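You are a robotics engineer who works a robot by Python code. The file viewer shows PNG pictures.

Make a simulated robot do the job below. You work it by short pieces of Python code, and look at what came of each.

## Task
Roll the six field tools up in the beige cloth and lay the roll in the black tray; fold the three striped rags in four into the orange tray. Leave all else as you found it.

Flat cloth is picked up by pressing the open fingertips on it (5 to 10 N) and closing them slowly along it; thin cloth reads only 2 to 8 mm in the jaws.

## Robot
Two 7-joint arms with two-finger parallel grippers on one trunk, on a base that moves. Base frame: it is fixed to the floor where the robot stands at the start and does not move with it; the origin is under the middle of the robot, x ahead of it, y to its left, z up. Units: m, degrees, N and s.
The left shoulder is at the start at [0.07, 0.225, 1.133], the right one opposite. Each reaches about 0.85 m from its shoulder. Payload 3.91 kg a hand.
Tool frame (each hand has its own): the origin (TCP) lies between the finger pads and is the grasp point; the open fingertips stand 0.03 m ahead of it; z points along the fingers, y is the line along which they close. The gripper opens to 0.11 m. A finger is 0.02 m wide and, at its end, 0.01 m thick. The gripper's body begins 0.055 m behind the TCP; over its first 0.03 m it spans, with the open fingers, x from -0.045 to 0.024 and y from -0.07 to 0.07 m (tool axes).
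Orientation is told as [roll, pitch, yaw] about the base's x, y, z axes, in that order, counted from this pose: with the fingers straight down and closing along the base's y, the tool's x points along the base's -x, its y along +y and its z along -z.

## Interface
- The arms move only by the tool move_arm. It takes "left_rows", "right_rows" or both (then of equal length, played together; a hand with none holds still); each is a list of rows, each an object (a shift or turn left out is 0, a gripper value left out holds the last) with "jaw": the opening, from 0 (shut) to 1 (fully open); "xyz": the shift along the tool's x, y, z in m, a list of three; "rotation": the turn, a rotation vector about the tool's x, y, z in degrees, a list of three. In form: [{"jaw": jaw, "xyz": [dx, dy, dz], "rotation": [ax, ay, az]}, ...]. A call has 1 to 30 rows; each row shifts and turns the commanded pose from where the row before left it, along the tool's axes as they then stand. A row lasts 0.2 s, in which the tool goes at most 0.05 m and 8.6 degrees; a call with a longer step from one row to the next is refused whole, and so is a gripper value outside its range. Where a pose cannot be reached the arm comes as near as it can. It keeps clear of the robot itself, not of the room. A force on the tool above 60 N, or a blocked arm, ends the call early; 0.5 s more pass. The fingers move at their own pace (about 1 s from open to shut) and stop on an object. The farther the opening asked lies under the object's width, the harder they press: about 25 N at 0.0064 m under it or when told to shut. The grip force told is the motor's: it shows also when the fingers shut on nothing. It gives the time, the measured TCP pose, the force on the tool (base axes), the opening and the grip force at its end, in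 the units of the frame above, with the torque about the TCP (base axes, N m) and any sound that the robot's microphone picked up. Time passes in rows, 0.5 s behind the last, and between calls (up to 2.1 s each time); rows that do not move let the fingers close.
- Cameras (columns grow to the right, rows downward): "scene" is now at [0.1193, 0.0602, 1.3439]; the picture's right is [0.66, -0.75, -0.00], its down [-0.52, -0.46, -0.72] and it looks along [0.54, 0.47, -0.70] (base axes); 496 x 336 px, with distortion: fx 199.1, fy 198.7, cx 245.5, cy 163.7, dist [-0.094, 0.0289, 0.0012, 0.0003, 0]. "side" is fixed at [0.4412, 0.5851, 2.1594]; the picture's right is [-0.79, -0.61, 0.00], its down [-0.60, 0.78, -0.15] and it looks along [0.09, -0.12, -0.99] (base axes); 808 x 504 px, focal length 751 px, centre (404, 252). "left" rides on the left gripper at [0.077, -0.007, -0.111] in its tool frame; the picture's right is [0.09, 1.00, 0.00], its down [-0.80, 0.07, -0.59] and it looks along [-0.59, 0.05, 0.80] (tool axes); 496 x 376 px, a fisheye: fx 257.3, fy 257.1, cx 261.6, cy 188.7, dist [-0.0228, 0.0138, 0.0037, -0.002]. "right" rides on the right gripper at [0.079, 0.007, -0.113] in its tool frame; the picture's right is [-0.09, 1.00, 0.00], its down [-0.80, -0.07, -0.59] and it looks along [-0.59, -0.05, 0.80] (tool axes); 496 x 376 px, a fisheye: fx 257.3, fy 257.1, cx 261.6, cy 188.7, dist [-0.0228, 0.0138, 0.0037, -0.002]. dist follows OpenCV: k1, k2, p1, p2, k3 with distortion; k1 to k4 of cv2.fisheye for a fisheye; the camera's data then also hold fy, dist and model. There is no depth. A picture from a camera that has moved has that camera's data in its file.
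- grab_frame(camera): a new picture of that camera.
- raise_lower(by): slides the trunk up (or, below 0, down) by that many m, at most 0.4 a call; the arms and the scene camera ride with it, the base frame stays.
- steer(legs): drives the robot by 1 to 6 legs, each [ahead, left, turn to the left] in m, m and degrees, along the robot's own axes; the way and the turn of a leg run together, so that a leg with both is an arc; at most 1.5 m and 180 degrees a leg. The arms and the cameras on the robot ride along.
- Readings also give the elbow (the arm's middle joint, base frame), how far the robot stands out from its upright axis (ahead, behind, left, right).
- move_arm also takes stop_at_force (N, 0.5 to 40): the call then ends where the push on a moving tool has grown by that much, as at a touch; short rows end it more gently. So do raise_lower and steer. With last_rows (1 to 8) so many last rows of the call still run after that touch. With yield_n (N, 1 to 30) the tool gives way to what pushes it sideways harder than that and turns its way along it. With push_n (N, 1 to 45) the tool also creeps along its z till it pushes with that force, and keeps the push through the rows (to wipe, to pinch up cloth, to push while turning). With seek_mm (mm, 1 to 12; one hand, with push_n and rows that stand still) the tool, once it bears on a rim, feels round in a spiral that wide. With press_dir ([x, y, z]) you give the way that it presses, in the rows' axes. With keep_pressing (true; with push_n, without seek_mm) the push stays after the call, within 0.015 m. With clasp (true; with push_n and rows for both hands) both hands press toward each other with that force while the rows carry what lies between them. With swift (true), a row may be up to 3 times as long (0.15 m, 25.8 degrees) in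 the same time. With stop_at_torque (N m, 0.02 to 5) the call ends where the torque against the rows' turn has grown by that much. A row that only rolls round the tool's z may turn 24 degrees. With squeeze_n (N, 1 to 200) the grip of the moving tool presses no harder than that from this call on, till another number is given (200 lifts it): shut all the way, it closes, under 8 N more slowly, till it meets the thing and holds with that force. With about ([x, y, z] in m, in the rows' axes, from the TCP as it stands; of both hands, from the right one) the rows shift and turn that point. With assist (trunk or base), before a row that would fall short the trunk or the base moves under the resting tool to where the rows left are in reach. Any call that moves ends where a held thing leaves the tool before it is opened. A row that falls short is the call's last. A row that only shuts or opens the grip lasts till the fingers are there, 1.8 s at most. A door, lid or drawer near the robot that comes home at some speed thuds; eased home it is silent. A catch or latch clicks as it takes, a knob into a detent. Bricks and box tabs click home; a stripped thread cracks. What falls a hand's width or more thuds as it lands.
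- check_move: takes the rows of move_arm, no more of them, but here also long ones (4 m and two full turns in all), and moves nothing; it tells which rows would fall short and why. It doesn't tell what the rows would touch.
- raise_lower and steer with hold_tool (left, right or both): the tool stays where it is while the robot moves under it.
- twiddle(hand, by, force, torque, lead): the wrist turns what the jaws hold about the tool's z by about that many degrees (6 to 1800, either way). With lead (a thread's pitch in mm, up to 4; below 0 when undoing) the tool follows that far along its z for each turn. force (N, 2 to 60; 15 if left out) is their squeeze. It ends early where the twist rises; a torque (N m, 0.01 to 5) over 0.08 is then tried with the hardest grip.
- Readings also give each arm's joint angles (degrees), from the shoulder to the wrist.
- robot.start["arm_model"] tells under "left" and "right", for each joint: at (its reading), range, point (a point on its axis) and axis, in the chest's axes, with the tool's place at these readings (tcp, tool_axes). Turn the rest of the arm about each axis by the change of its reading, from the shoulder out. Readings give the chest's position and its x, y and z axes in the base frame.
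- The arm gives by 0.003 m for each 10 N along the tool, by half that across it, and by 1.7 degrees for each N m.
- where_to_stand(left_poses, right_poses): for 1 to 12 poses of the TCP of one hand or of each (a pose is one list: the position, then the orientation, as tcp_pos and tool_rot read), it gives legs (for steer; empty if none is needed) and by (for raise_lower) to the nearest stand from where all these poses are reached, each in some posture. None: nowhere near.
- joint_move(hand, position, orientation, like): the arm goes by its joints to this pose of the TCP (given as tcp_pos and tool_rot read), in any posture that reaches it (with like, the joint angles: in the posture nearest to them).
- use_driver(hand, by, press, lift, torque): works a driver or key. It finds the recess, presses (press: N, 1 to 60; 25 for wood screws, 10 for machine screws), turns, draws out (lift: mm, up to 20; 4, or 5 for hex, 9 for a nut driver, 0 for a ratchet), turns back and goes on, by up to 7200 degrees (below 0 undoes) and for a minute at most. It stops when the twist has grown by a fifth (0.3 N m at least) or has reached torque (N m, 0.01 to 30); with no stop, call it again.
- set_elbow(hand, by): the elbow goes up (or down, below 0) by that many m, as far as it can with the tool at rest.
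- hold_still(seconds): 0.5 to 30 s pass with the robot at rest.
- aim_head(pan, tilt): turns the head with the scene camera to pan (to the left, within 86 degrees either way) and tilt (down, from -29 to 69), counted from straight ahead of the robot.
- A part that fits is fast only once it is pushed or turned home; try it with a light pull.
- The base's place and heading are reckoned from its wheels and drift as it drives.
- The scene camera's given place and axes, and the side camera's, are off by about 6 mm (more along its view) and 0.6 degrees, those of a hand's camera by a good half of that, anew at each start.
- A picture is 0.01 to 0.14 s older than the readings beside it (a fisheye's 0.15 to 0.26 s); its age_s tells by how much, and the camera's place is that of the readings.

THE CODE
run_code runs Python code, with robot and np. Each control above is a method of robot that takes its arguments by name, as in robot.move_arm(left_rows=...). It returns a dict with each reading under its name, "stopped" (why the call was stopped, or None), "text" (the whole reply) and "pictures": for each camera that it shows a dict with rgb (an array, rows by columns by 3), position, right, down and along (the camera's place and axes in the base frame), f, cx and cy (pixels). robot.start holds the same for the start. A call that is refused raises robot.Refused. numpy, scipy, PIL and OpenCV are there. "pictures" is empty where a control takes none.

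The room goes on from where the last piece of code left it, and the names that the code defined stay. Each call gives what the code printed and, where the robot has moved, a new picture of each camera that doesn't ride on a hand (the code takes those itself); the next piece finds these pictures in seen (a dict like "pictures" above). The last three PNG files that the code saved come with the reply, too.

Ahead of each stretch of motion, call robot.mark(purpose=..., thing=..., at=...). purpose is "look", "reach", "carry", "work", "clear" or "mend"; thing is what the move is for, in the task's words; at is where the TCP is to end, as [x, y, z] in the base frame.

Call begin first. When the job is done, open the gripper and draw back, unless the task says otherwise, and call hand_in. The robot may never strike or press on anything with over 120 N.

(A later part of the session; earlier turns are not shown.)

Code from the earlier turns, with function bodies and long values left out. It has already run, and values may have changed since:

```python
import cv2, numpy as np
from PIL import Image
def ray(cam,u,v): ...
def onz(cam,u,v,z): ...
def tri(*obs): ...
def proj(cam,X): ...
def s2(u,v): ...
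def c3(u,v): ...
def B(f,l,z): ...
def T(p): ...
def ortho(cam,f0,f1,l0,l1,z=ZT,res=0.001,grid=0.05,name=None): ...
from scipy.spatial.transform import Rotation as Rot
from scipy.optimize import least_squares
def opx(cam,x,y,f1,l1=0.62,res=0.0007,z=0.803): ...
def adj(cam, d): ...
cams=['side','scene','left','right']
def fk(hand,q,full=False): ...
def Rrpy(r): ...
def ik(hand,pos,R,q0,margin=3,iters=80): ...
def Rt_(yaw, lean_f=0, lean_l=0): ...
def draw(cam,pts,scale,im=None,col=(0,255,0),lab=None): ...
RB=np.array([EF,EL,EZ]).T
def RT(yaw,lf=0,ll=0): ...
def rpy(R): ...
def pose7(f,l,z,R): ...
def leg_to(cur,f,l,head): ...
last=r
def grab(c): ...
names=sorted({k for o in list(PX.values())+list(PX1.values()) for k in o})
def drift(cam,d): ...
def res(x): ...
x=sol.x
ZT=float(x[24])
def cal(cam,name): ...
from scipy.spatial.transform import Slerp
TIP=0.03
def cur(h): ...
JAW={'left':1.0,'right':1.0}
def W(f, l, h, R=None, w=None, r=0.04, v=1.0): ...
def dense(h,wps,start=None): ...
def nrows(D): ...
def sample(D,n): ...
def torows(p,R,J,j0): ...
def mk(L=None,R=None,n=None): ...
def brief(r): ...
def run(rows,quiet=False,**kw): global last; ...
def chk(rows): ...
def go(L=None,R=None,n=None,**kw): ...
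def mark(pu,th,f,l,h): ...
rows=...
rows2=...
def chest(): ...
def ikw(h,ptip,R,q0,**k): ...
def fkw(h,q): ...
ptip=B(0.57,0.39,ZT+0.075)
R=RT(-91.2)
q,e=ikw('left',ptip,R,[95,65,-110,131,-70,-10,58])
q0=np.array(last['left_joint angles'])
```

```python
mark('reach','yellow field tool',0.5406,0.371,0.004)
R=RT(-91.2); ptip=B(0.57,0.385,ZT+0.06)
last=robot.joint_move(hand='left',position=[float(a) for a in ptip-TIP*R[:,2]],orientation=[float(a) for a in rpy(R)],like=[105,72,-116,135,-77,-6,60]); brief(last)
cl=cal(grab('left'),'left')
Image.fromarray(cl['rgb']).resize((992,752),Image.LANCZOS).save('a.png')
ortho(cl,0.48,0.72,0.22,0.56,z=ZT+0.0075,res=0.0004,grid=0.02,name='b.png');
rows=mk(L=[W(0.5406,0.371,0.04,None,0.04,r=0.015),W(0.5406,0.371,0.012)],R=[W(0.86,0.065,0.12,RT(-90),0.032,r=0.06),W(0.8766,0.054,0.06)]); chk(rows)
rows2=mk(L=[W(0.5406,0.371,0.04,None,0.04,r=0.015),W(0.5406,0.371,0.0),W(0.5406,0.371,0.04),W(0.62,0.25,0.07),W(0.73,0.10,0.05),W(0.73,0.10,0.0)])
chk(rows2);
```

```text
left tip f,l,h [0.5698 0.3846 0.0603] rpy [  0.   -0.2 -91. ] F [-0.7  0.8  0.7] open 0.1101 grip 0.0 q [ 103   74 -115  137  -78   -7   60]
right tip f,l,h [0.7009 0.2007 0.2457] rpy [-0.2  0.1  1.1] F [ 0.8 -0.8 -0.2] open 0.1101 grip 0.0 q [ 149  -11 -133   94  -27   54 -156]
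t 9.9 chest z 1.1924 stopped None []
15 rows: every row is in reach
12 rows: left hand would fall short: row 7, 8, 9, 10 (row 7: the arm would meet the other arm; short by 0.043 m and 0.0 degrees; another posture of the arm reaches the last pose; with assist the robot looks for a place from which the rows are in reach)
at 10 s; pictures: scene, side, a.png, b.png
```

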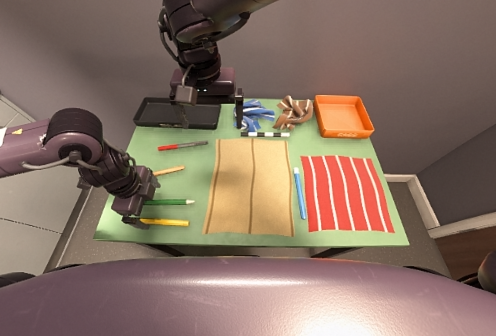

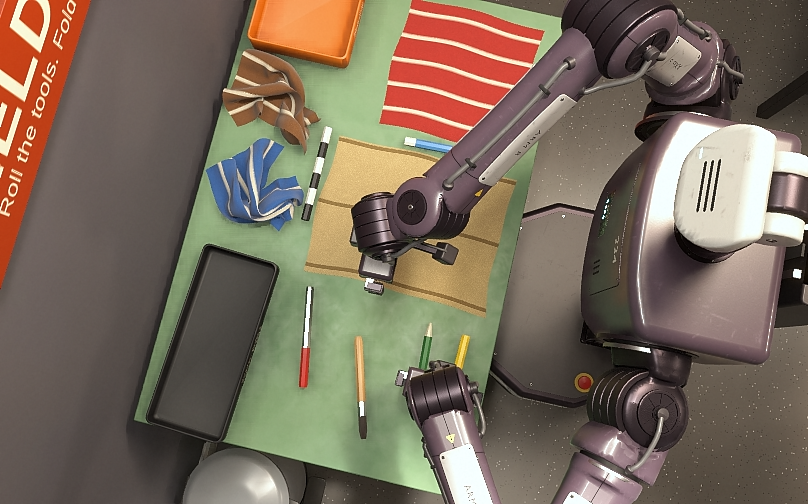

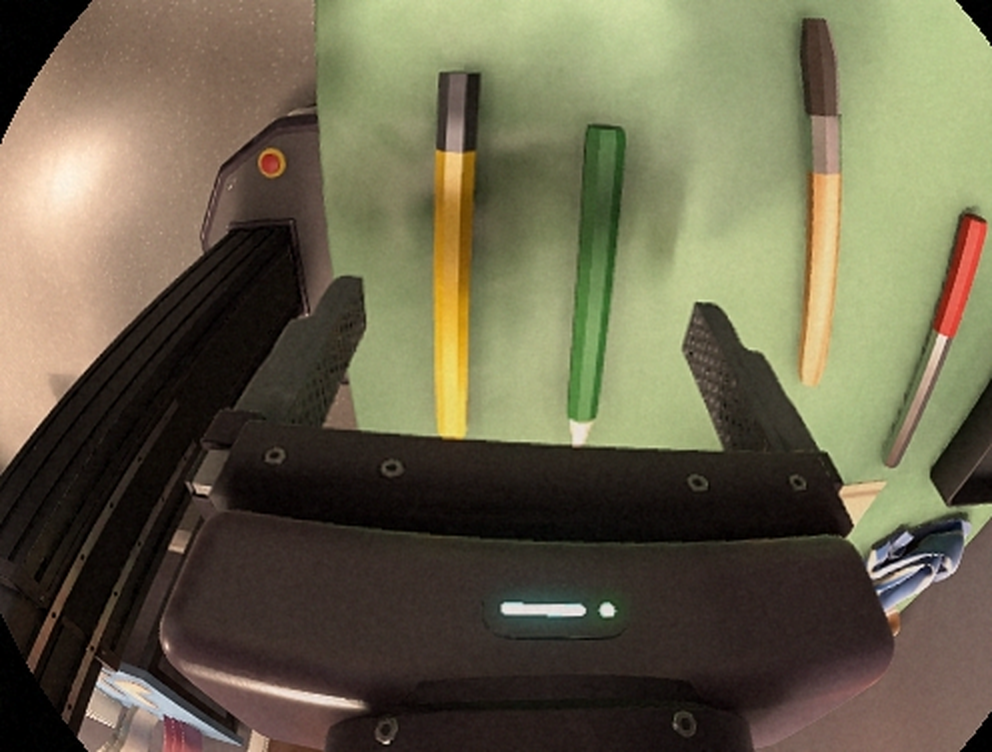

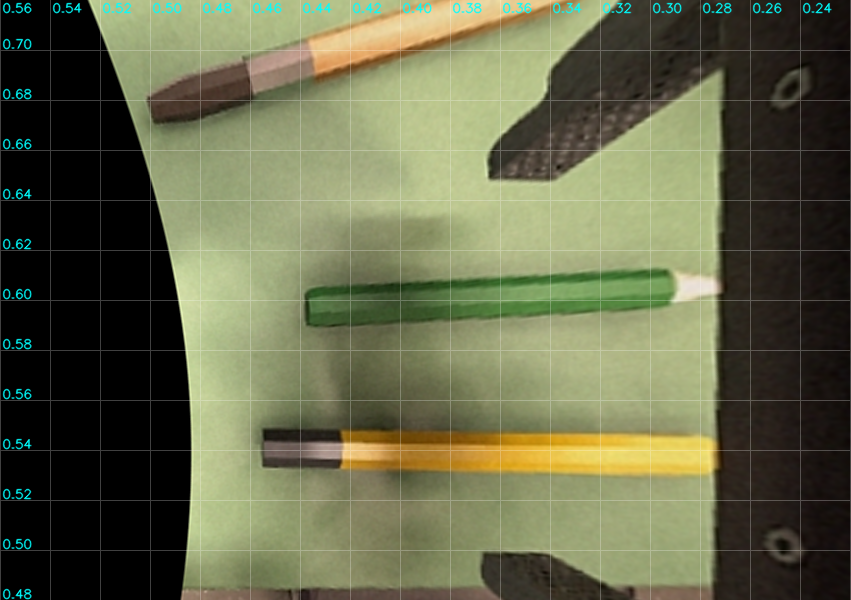

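```python
mark('reach','yellow field tool and scale rod',0.5398,0.370,0.004)
rows=mk(L=[W(0.5398,0.370,0.04,None,0.04,r=0.015),W(0.5398,0.370,0.012)],R=[W(0.86,0.065,0.12,RT(-90),0.032,r=0.06),W(0.8766,0.054,0.06)])
run(rows)
r=run({'left_rows':[{'xyz':[0,0,0.002]}]*10},stop_at_force=5)
cr=cal(grab('right'),'right')
Image.fromarray(cr['rgb']).resize((992,752),Image.LANCZOS).save('a.png')
ortho(cr,0.78,1.1,-0.1,0.24,z=ZT+0.0075,res=0.0004,grid=0.02,name='b.png');
```

```text
left tip f,l,h [0.54   0.3705 0.0117] rpy [  0.   -0.1 -91.2] F [0.5 0.8 1.9] open 0.0403 grip 0.0 q [  95   72 -120  138  -71  -18   61]
right tip f,l,h [0.8755 0.0534 0.0606] rpy [ -0.3  -0.1 -90.1] F [-0.4  1.  -1.3] open 0.0317 grip 0.1 q [ 102    3 -128   56  -64   30 -122]
t 14.2 chest z 1.1907 stopped None ["left joints allow a turn about the tool's z of: [230.0, -110.0]", "right joints allow a turn about the tool's z of: [310.0, -60.0]"]
left tip f,l,h [0.5405 0.3706 0.0069] rpy [  0.    0.  -91.2] F [0.3 0.1 1.8] open 0.0403 grip 0.0 q [  94   71 -120  138  -71  -18   60]
right tip f,l,h [0.8755 0.0532 0.0606] rpy [ -0.3  -0.1 -90.1] F [-0.5  0.7 -1.4] open 0.0317 grip 0.0 q [ 102    3 -128   56  -64   30 -122]
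t 15.7 chest z 1.1906 stopped stopped in row 5 (left hand): the force on the tool changed by as much as was asked; the commanded pose now lies on the row's line, as far along as the tool got ["left joints allow a turn about the tool's z of: [230.0, -110.0]", "stopped in row 5 (left hand): the force on the tool changed by as much as was asked; the commanded pose now lies on the row's line, as far along as the tool got"]
at 16 s; pictures: scene, side, a.png, b.png
```

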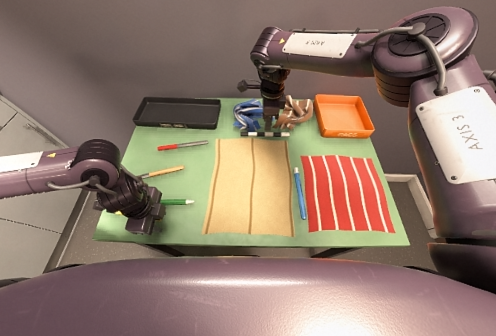

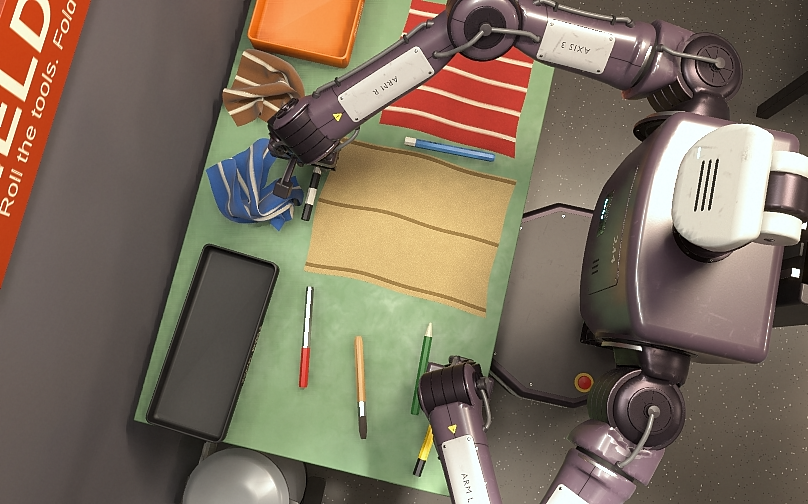

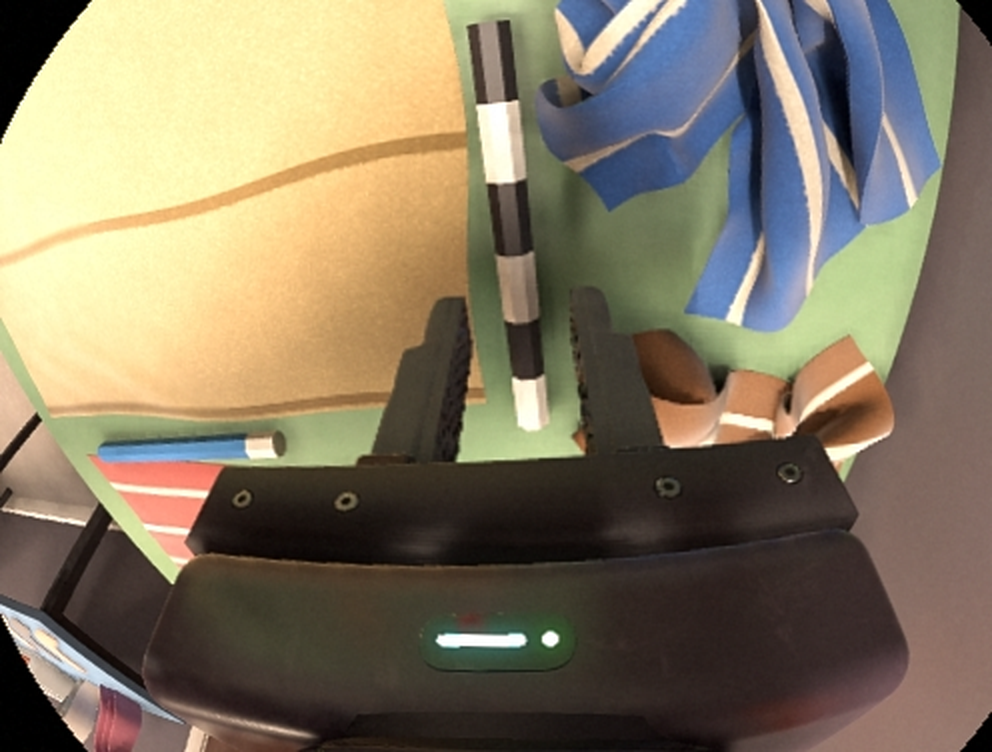

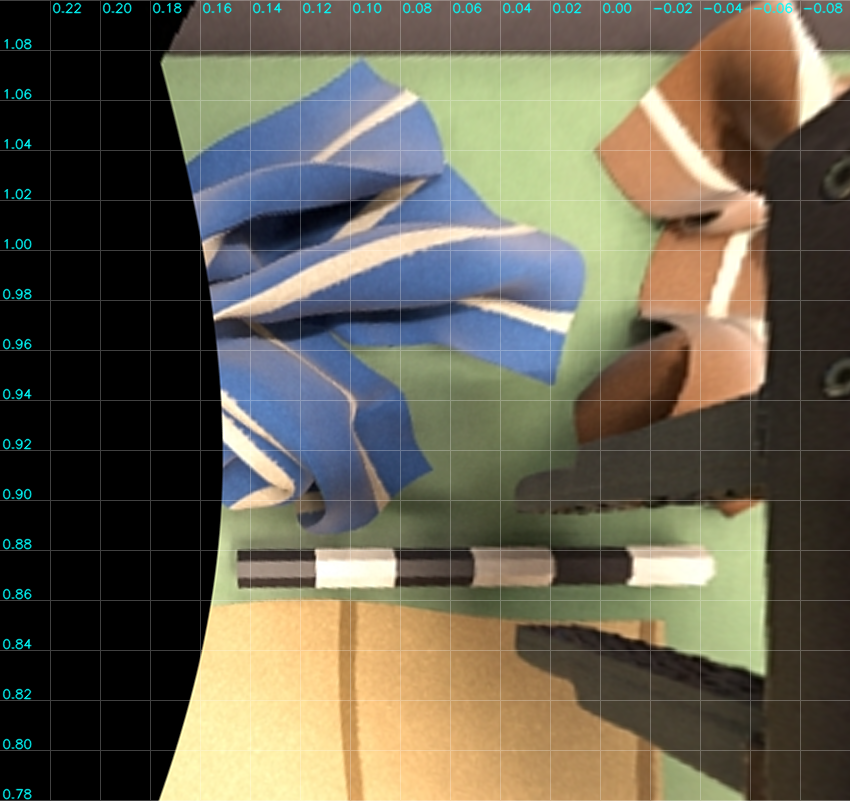

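```python
cl=cal(grab('left'),'left')
Image.fromarray(cl['rgb']).resize((992,752),Image.LANCZOS).save('a.png')
Image.fromarray(seen['side']['rgb'][300:504,340:560]).resize((1100,1020),Image.LANCZOS).save('b.png')
Image.fromarray(seen['scene']['rgb'][150:260,70:220]).resize((1050,770),Image.LANCZOS).save('c.png')
print(last['text'])
```

```text
clock: 15.7
left_tcp_pos: [0.3372, 0.562, 0.8303]
left_tool_rot: [0.0, 0.0, -66.6]
left_contact_force: [0.2, 0.2, 1.8]
left_wrist_torque: [-0.01, -0.1, 0.17]
left_opening: 0.0403
left_grasp_force: 0.0
left_joint angles: [94.0, 71.3, -119.9, 137.6, -70.7, -18.3, 60.5]
left_elbow: [0.139, 0.748, 1.189]
right_tcp_pos: [0.774, 0.4129, 0.884]
right_tool_rot: [-0.3, -0.1, -65.5]
right_contact_force: [-0.7, 0.4, -1.4]
right_wrist_torque: [-0.09, -0.08, -0.08]
right_opening: 0.0317
right_grasp_force: 0.0
right_joint angles: [102.0, 2.7, -128.4, 56.4, -63.6, 30.4, -122.0]
right_elbow: [0.62, 0.173, 1.241]
left joints allow a turn about the tool's z of: [230.0, -110.0]
trunk travel left (down, up): [-0.686, 0.254]
robot x, y, heading: [0.1923, 0.2159, 25.8]
stands out: [0.67, 0.26, 0.58, 0.3]
chest position: [0.1969, 0.2185, 1.1906]
chest axes: [[0.9006, 0.4347, -0.0041], [-0.4347, 0.9006, -0.0014], [0.0031, 0.003, 1.0]]
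head pan, tilt: [0.0, 58.0]
stopped in row 5 (left hand): the force on the tool changed by as much as was asked; the commanded pose now lies on the row's line, as far along as the tool got
at 16 s; pictures: a.png, b.png, c.png
```

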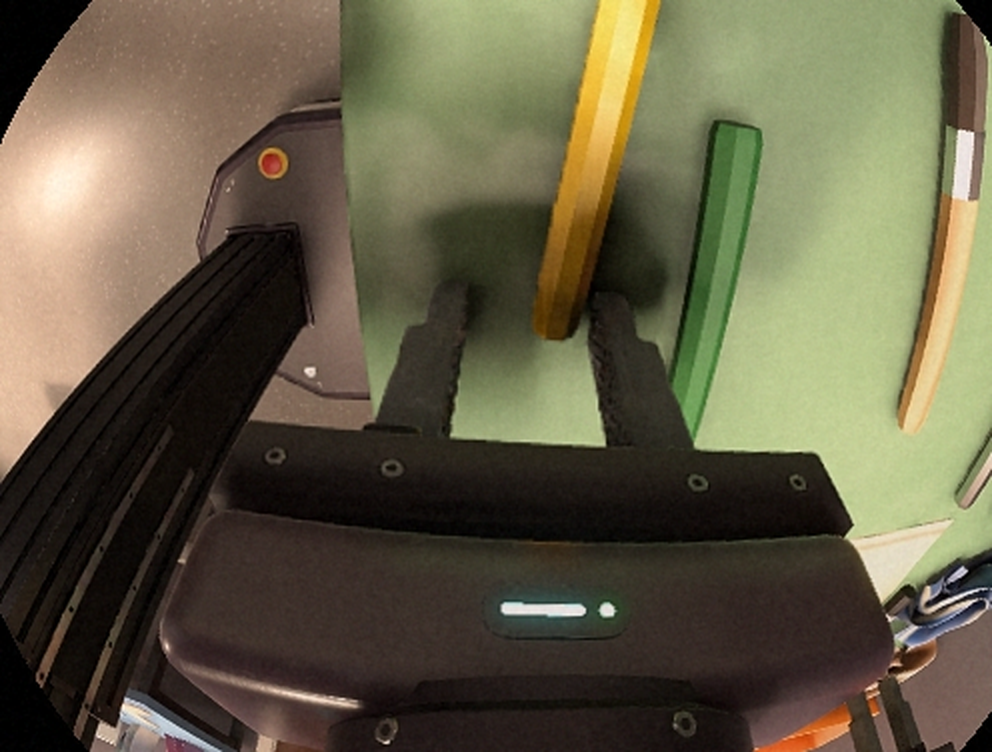

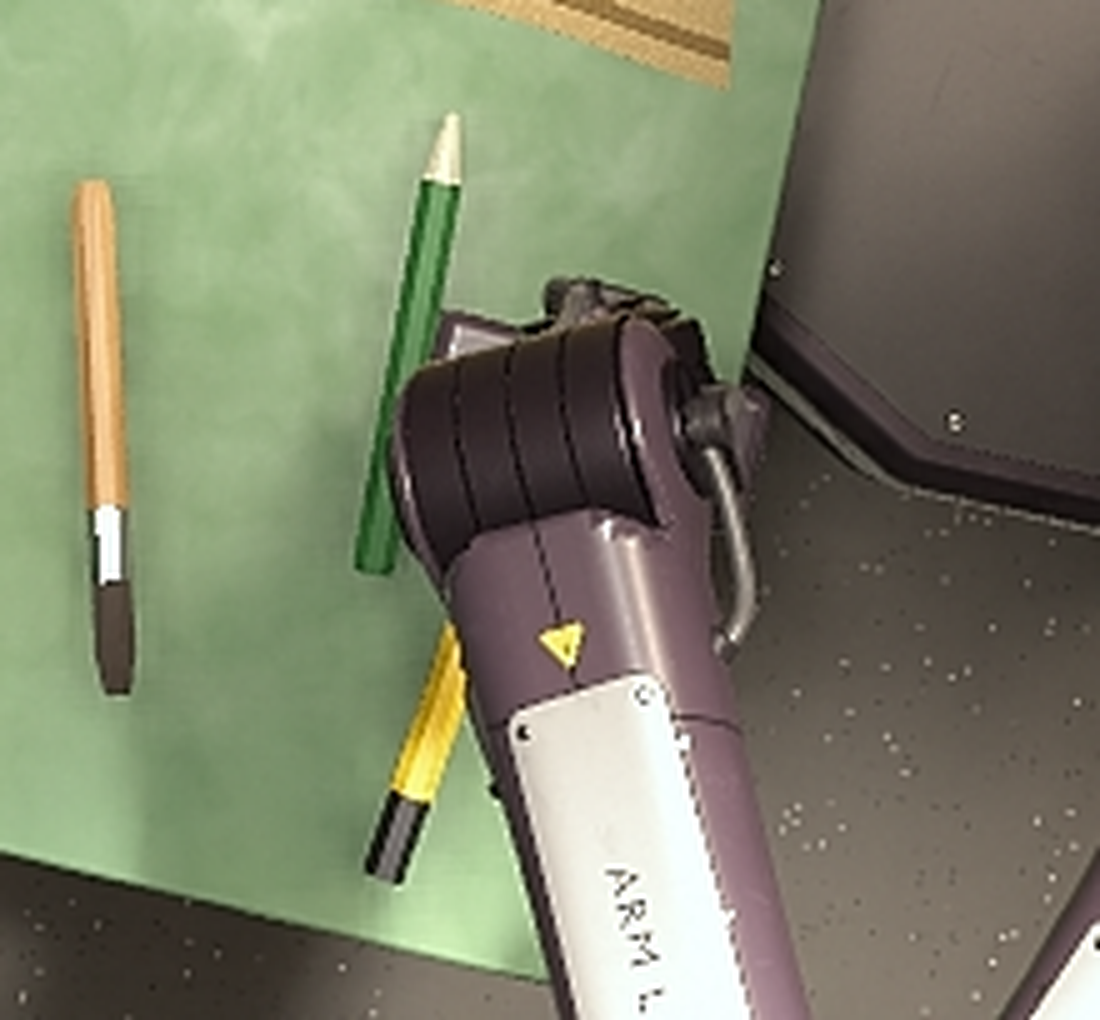

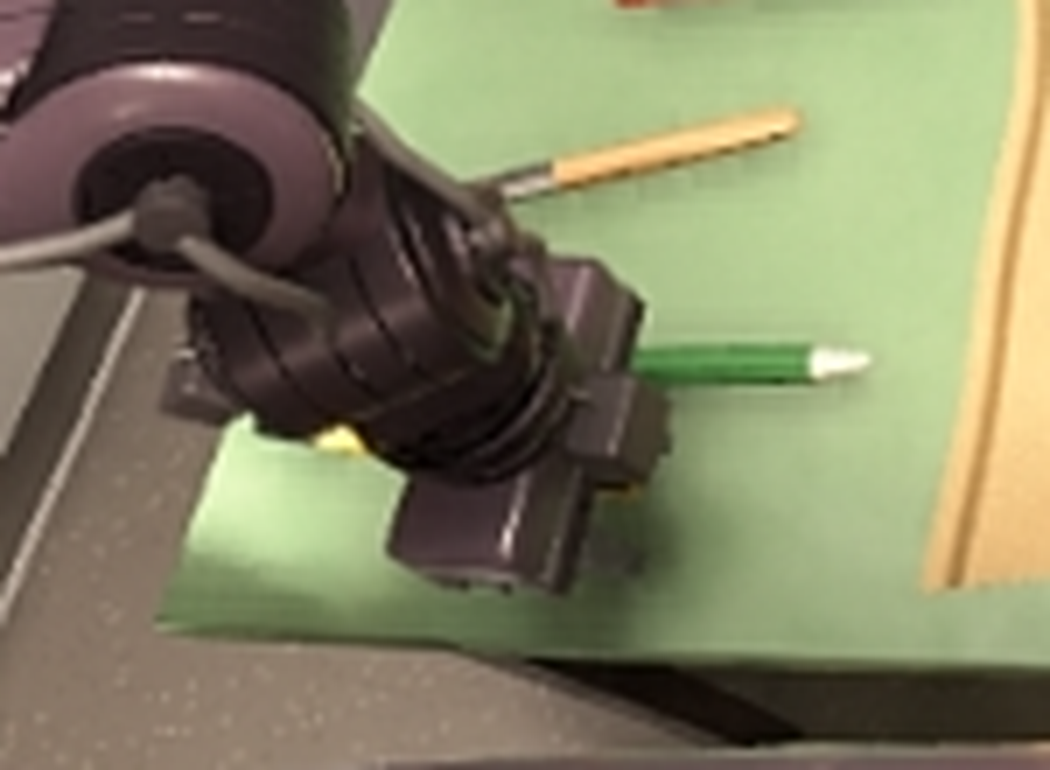

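```python
sd=cal(seen['side'],'side')
a=ortho(cl,0.48,0.75,0.26,0.6,z=0.8075,res=0.0004,grid=0.02)
b=ortho(sd,0.48,0.75,0.26,0.6,z=0.8075,res=0.0004,grid=0.02)
Image.fromarray(np.hstack([a,b])).save('a.png')
# fingertips as the left camera sees them
p,R=cur('left'); pts=[p+R@np.array([sx*0.01,sy*(0.0403/2+t),0]) for sx in(1,-1) for sy in(1,-1) for t in(0,0.01)]
im=draw(cl,pts,3); Image.fromarray(im[250:750,500:1100]).resize((1200,1000)).save('b.png')
```

```text
at 16 s; pictures: a.png, b.png
```

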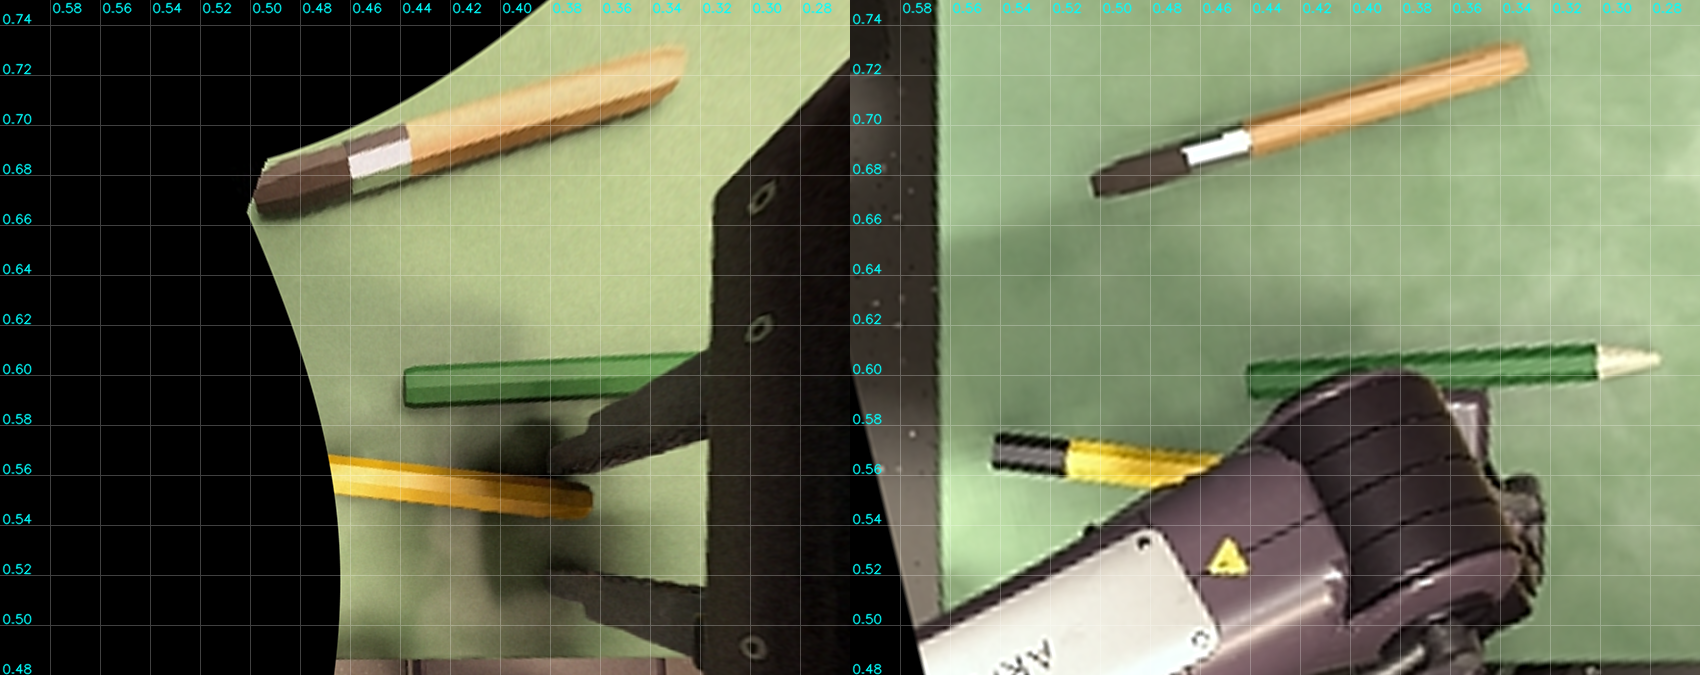

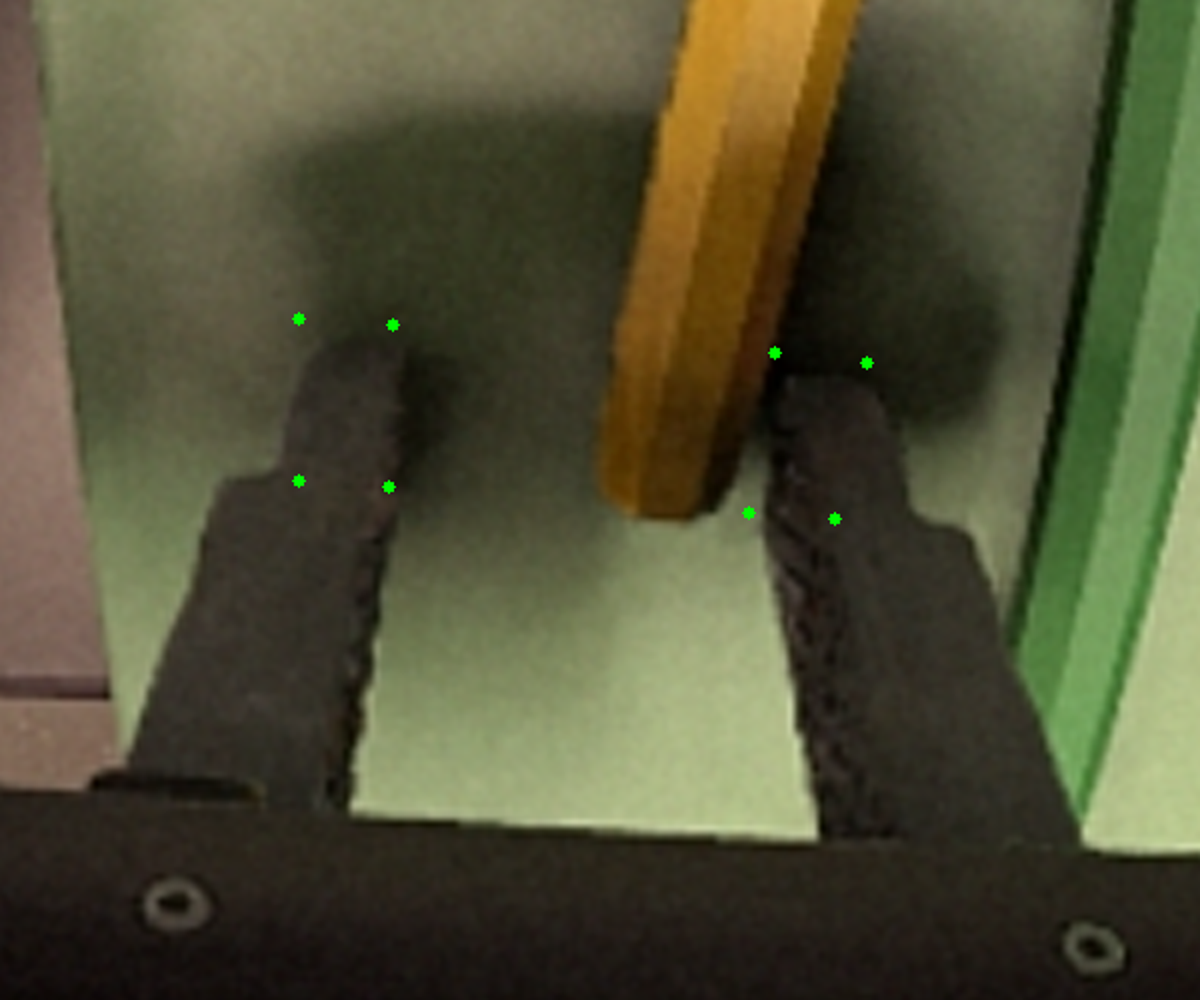

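```python
mark('mend','yellow field tool',0.560,0.4535,0.004)
go(L=[W(0.543,0.378,0.032,r=0.02),W(0.560,0.4535,0.034,RT(-96.5),0.032,r=0.015),W(0.560,0.4535,0.012,v=0.5)])
r=run({'left_rows':[{'xyz':[0,0,0.002]}]*9},stop_at_force=7)
cl=cal(grab('left'),'left')
Image.fromarray(cl['rgb']).resize((992,752),Image.LANCZOS).save('a.png')
```

```text
left tip f,l,h [0.5592 0.4529 0.0118] rpy [  0.    0.  -96.5] F [-1.   0.6  1.7] open 0.0323 grip 0.0 q [  96   87 -117  131  -73  -14   34]
right tip f,l,h [0.8754 0.0532 0.0606] rpy [ -0.3  -0.1 -90.1] F [ 0.9  2.1 -1.5] open 0.0317 grip 0.0 q [ 102    3 -128   56  -64   30 -122]
t 17.1 chest z 1.1907 stopped None ["left joints allow a turn about the tool's z of: [200.0, -130.0]"]
left tip f,l,h [0.5595 0.4534 0.0068] rpy [  0.    0.1 -96.5] F [0.8 2.  2.3] open 0.0323 grip 0.1 q [  95   87 -118  130  -72  -14   33]
right tip f,l,h [0.8754 0.0532 0.0605] rpy [ -0.3  -0.1 -90.1] F [ 1.3  1.1 -0.3] open 0.0317 grip 0.0 q [ 102    3 -128   56  -64   30 -122]
t 18.5 chest z 1.1906 stopped stopped in row 5 (left hand): the force on the tool changed by as much as was asked; the commanded pose now lies on the row's line, as far along as the tool got ["left joints allow a turn about the tool's z of: [200.0, -140.0]", "stopped in row 5 (left hand): the force on the tool changed by as much as was asked; the commanded pose now lies on the row's line, as far along as the tool got"]
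at 19 s; pictures: scene, side, a.png
```

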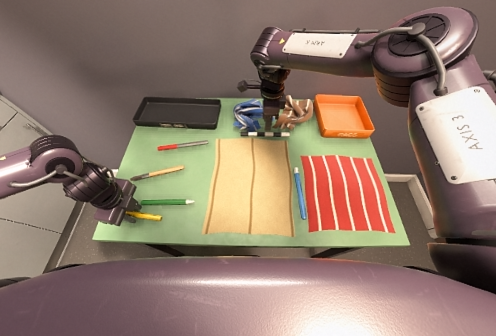

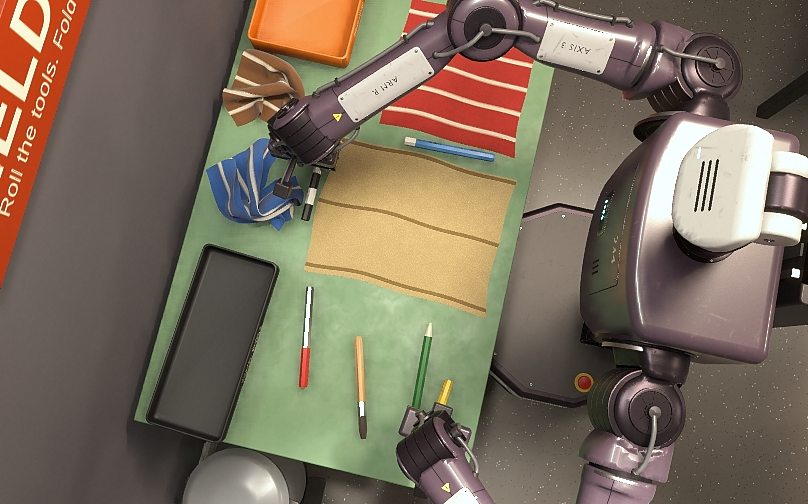

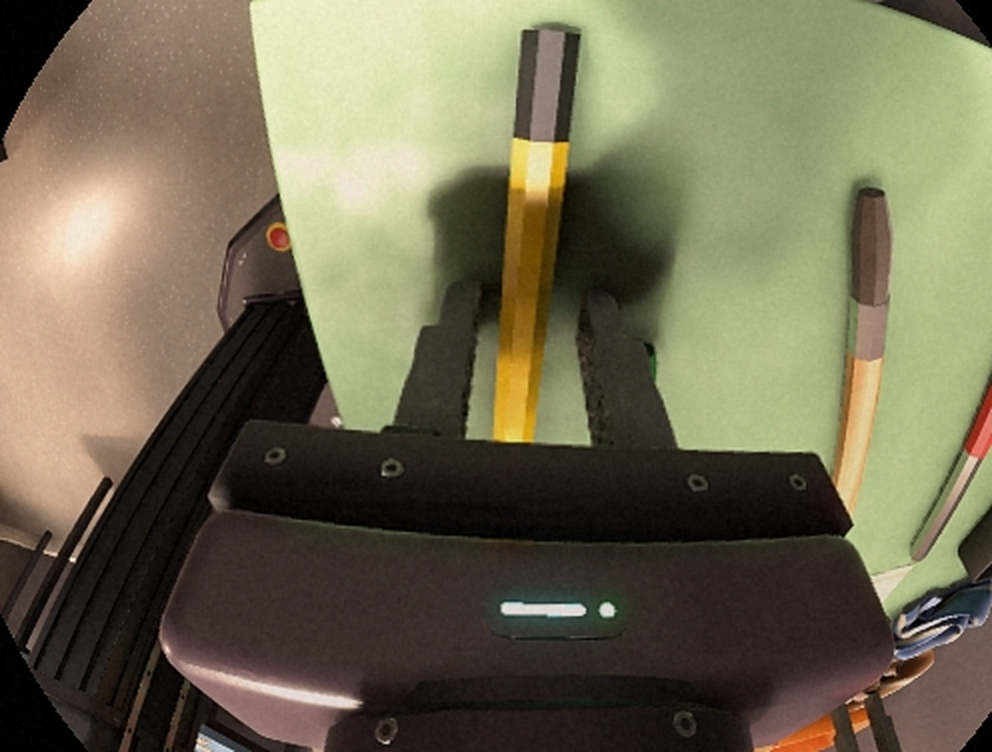

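```python
def res2(x):
    x=x.copy(); z=x[24]; return np.concatenate([res(x),[(z-0.7995)/0.0005]])
sol=least_squares(res2,x); x=sol.x
CAL={c:x[6*i:6*i+6].copy() for i,c in enumerate(cams)}; DR=x[25:28].copy(); print(x[24],np.sqrt(np.mean(sol.fun**2)))
PTS={n:T([x[28+2*j],x[29+2*j],0])[:2] for j,n in enumerate(names)}; print(PTS)
ZT=0.8002
def shut(*hs,w=0.0,**kw):
    return run({h+'_rows':[{'jaw':float(w/0.11)}] for h in hs},**kw)
mark('reach','yellow field tool and scale rod',0.8735,0.054,0.004)
go(L=[W(0.5592,0.4534,0.003)],R=[W(0.8737,0.054,0.035,RT(-90),0.025,r=0.01),W(0.8737,0.054,0.004,v=0.4)])
shut('left','right',squeeze_n=20)
cr=grab('right'); Image.fromarray(cr['rgb']).resize((992,752),Image.LANCZOS).save('a.png')
```

```text
0.7992994251543999 0.5594116767070139
{'bFL': array([0.8531, 0.2368]), 'bFR': array([ 0.8512, -0.0263]), 'bM': array([0.5168, 0.1074]), 'bMF': array([0.8598, 0.1021]), 'bNL': array([0.5119, 0.2424]), 'bNR': array([ 0.5105, -0.02  ]), 'rFL': array([ 0.7852, -0.0672]), 'rFR': array([ 0.7822, -0.3269]), 'rNL': array([ 0.5229, -0.0605]), 'rNR': array([ 0.5211, -0.3197]), 's1': array([ 0.528 , -0.0957]), 's2': array([ 0.531 , -0.1461]), 's3': array([ 0.5283, -0.1954]), 's4': array([ 0.5283, -0.2452]), 's5': array([ 0.5238, -0.294 ]), 'tNL': array([0.4821, 0.5627]), 'tNR': array([ 0.4878, -0.3543])}
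left tip f,l,h [0.5594 0.4538 0.003 ] rpy [  0.1   0.1 -96.5] F [0.3 2.2 0.8] open 0.0323 grip 0.0 q [  95   87 -117  130  -72  -14   33]
right tip f,l,h [0.874  0.0539 0.0044] rpy [  0.1  -0.1 -90.1] F [-0.7  1.2 -0.1] open 0.0246 grip 0.0 q [  95    2 -127   52  -62   25 -124]
t 19.8 chest z 1.1913 stopped None ["left joints allow a turn about the tool's z of: [200.0, -130.0]", "right joints allow a turn about the tool's z of: [320.0, -60.0]"]
left tip f,l,h [0.5599 0.453  0.0033] rpy [ -0.1  -0.2 -96.5] F [-0.   2.1  0.9] open 0.0138 grip 18.4 q [  95   87 -117  130  -73  -14   33]
right tip f,l,h [0.8736 0.0543 0.0046] rpy [  0.    0.1 -90.1] F [-0.4  1.2  2.3] open 0.0144 grip 18.1 q [  95    2 -127   52  -62   25 -124]
t 21.1 chest z 1.1913 stopped None ["left joints allow a turn about the tool's z of: [200.0, -130.0]", "right joints allow a turn about the tool's z of: [320.0, -60.0]"]
at 21 s; pictures: scene, side, a.png
```

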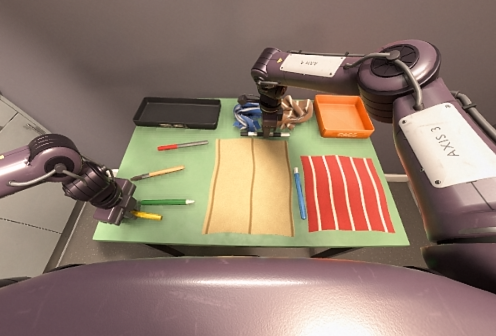

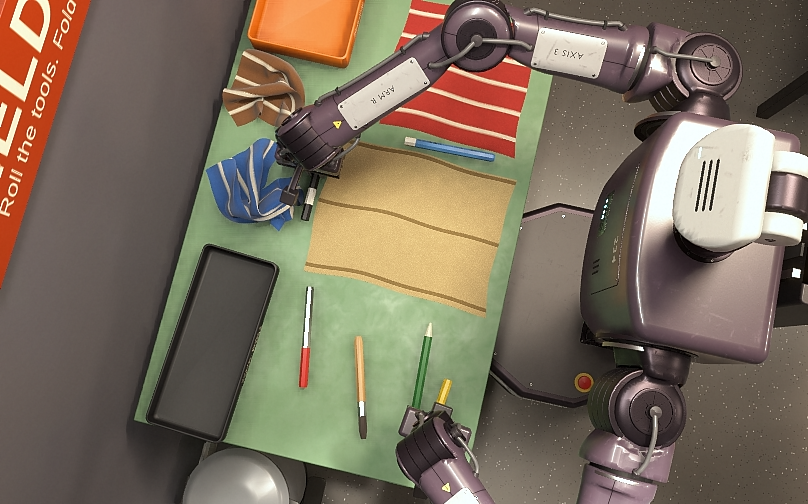

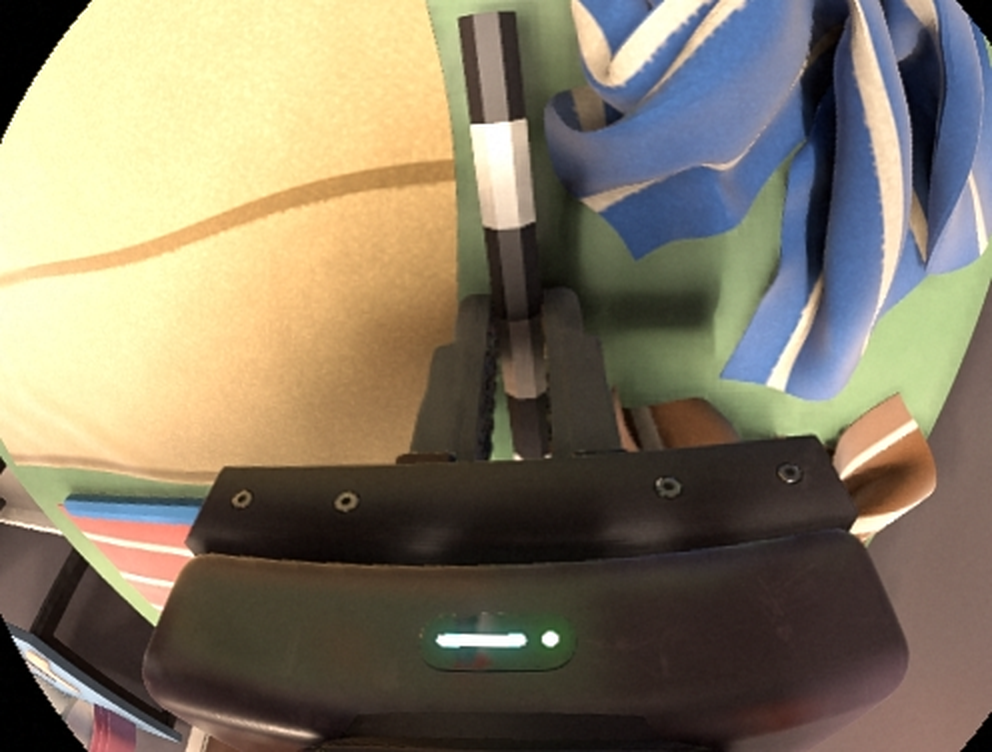

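```python
mark('carry','scale rod',0.732,0.103,0.007)
rows=mk(L=[W(0.56,0.453,0.04,r=0.03),W(0.67,0.35,0.055,RT(-90))],R=[W(0.8736,0.054,0.045,r=0.03),W(0.732,0.103,0.045,RT(-90),r=0.025),W(0.732,0.103,0.007,v=0.45)])
chk(rows); run(rows)
shut('right',w=0.024)
cr=cal(grab('right'),'right'); Image.fromarray(cr['rgb']).resize((992,752),Image.LANCZOS).save('a.png')
```

```text
8 rows: every row is in reach
left tip f,l,h [0.6693 0.3501 0.0544] rpy [  0.3   0.3 -90.1] F [-2.6  0.9 -0.2] open 0.0138 grip 19.3 q [ 105   54 -116  118  -74    1   61]
right tip f,l,h [0.7317 0.1023 0.0066] rpy [  0.    0.1 -90.1] F [ 1.1  1.9 -0.4] open 0.0141 grip 18.1 q [  98   12 -117   90  -64    7 -100]
t 23.3 chest z 1.1904 stopped None ["left joints allow a turn about the tool's z of: [240.0, -110.0]", "right joints allow a turn about the tool's z of: [280.0, -90.0]"]
left tip f,l,h [0.6692 0.3499 0.0544] rpy [  0.3   0.2 -90.2] F [-2.5  0.7 -0.2] open 0.0138 grip 19.2 q [ 105   54 -116  118  -74    1   61]
right tip f,l,h [0.7317 0.102  0.0064] rpy [ -0.1   0.  -90.1] F [ 0.5  2.2 -0.5] open 0.0243 grip 0.1 q [  98   11 -117   90  -64    8 -100]
t 23.9 chest z 1.1904 stopped None ["right joints allow a turn about the tool's z of: [280.0, -90.0]"]
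at 24 s; pictures: scene, side, a.png
```

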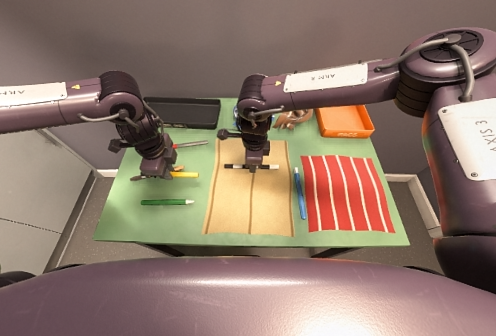

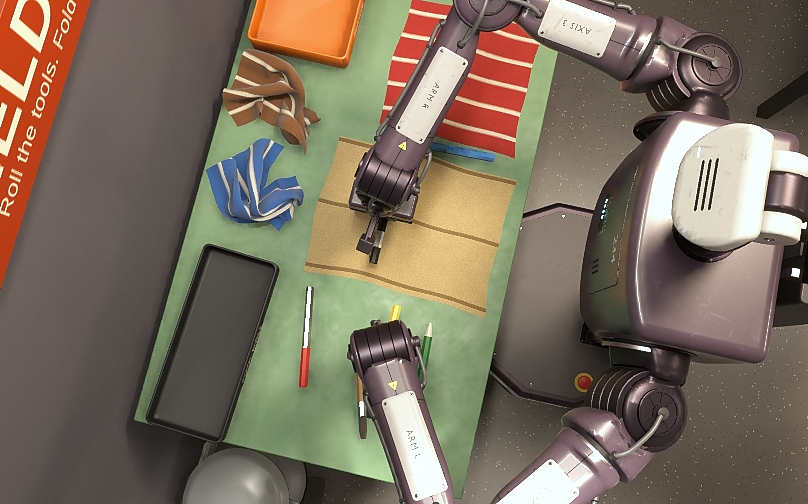

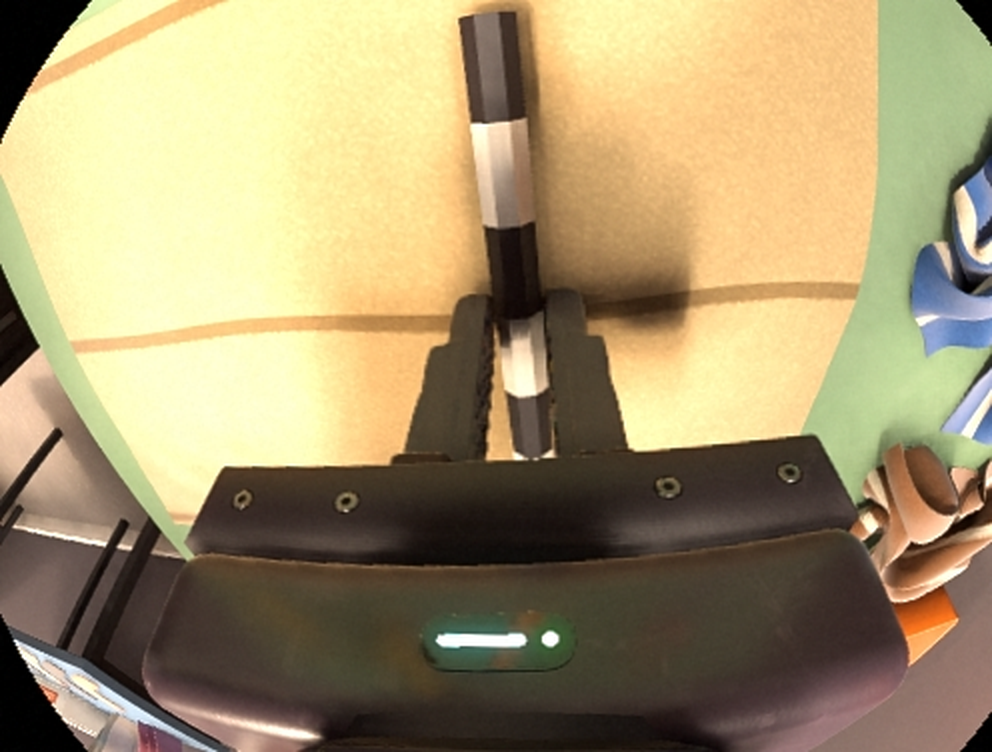

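```python
mark('carry','yellow field tool',0.700,0.103,0.006)
rows=mk(L=[W(0.69,0.25,0.055,v=0.35,r=0.03),W(0.700,0.103,0.045,RT(-90),r=0.025,v=0.8),W(0.700,0.103,0.0058,v=0.4)],
        R=[W(0.7317,0.102,0.045,r=0.025),W(0.68,-0.02,0.06,RT(-125),r=0.04),W(0.645,-0.047,0.04,RT(-178),0.025)])
chk(rows)
```

```text
14 rows: every row is in reach
at 24 s; pictures: scene, side
```

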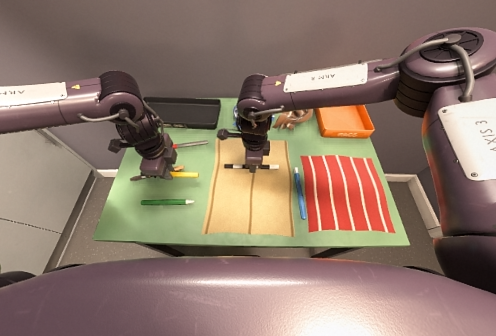

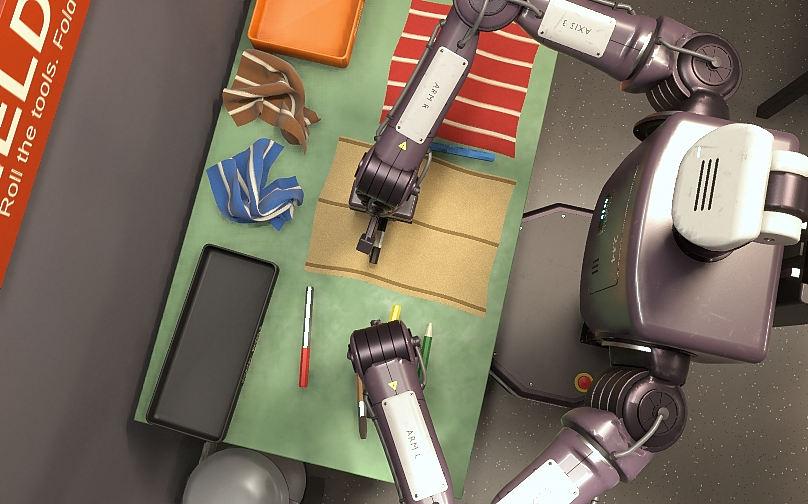

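```python
run(rows)
cr=cal(grab('right'),'right'); cl=cal(grab('left'),'left')
a=ortho(cr,0.52,0.8,-0.14,0.06,z=ZT+0.0075,res=0.0003,grid=0.01)
b=ortho(cl,0.52,0.8,0.02,0.26,z=ZT+0.009,res=0.0003,grid=0.02)
Image.fromarray(np.hstack([b,a])).save('a.png')
```

```text
left tip f,l,h [0.7018 0.1037 0.0059] rpy [ -0.    0.1 -89.7] F [-0.8 -1.2  1.4] open 0.0138 grip 19.4 q [  95    6 -112   90  -68    4   83]
right tip f,l,h [ 0.646  -0.0471  0.0407] rpy [   0.1   -0.1 -177.7] F [-0.1  1.2  0.5] open 0.0243 grip 0.0 q [ 102   45 -116  123  -72   -2  -16]
t 27.9 chest z 1.1904 stopped None ["left joints allow a turn about the tool's z of: [280.0, -90.0]", "right joints allow a turn about the tool's z of: [190.0, -160.0]"]
at 28 s; pictures: scene, side, a.png
```

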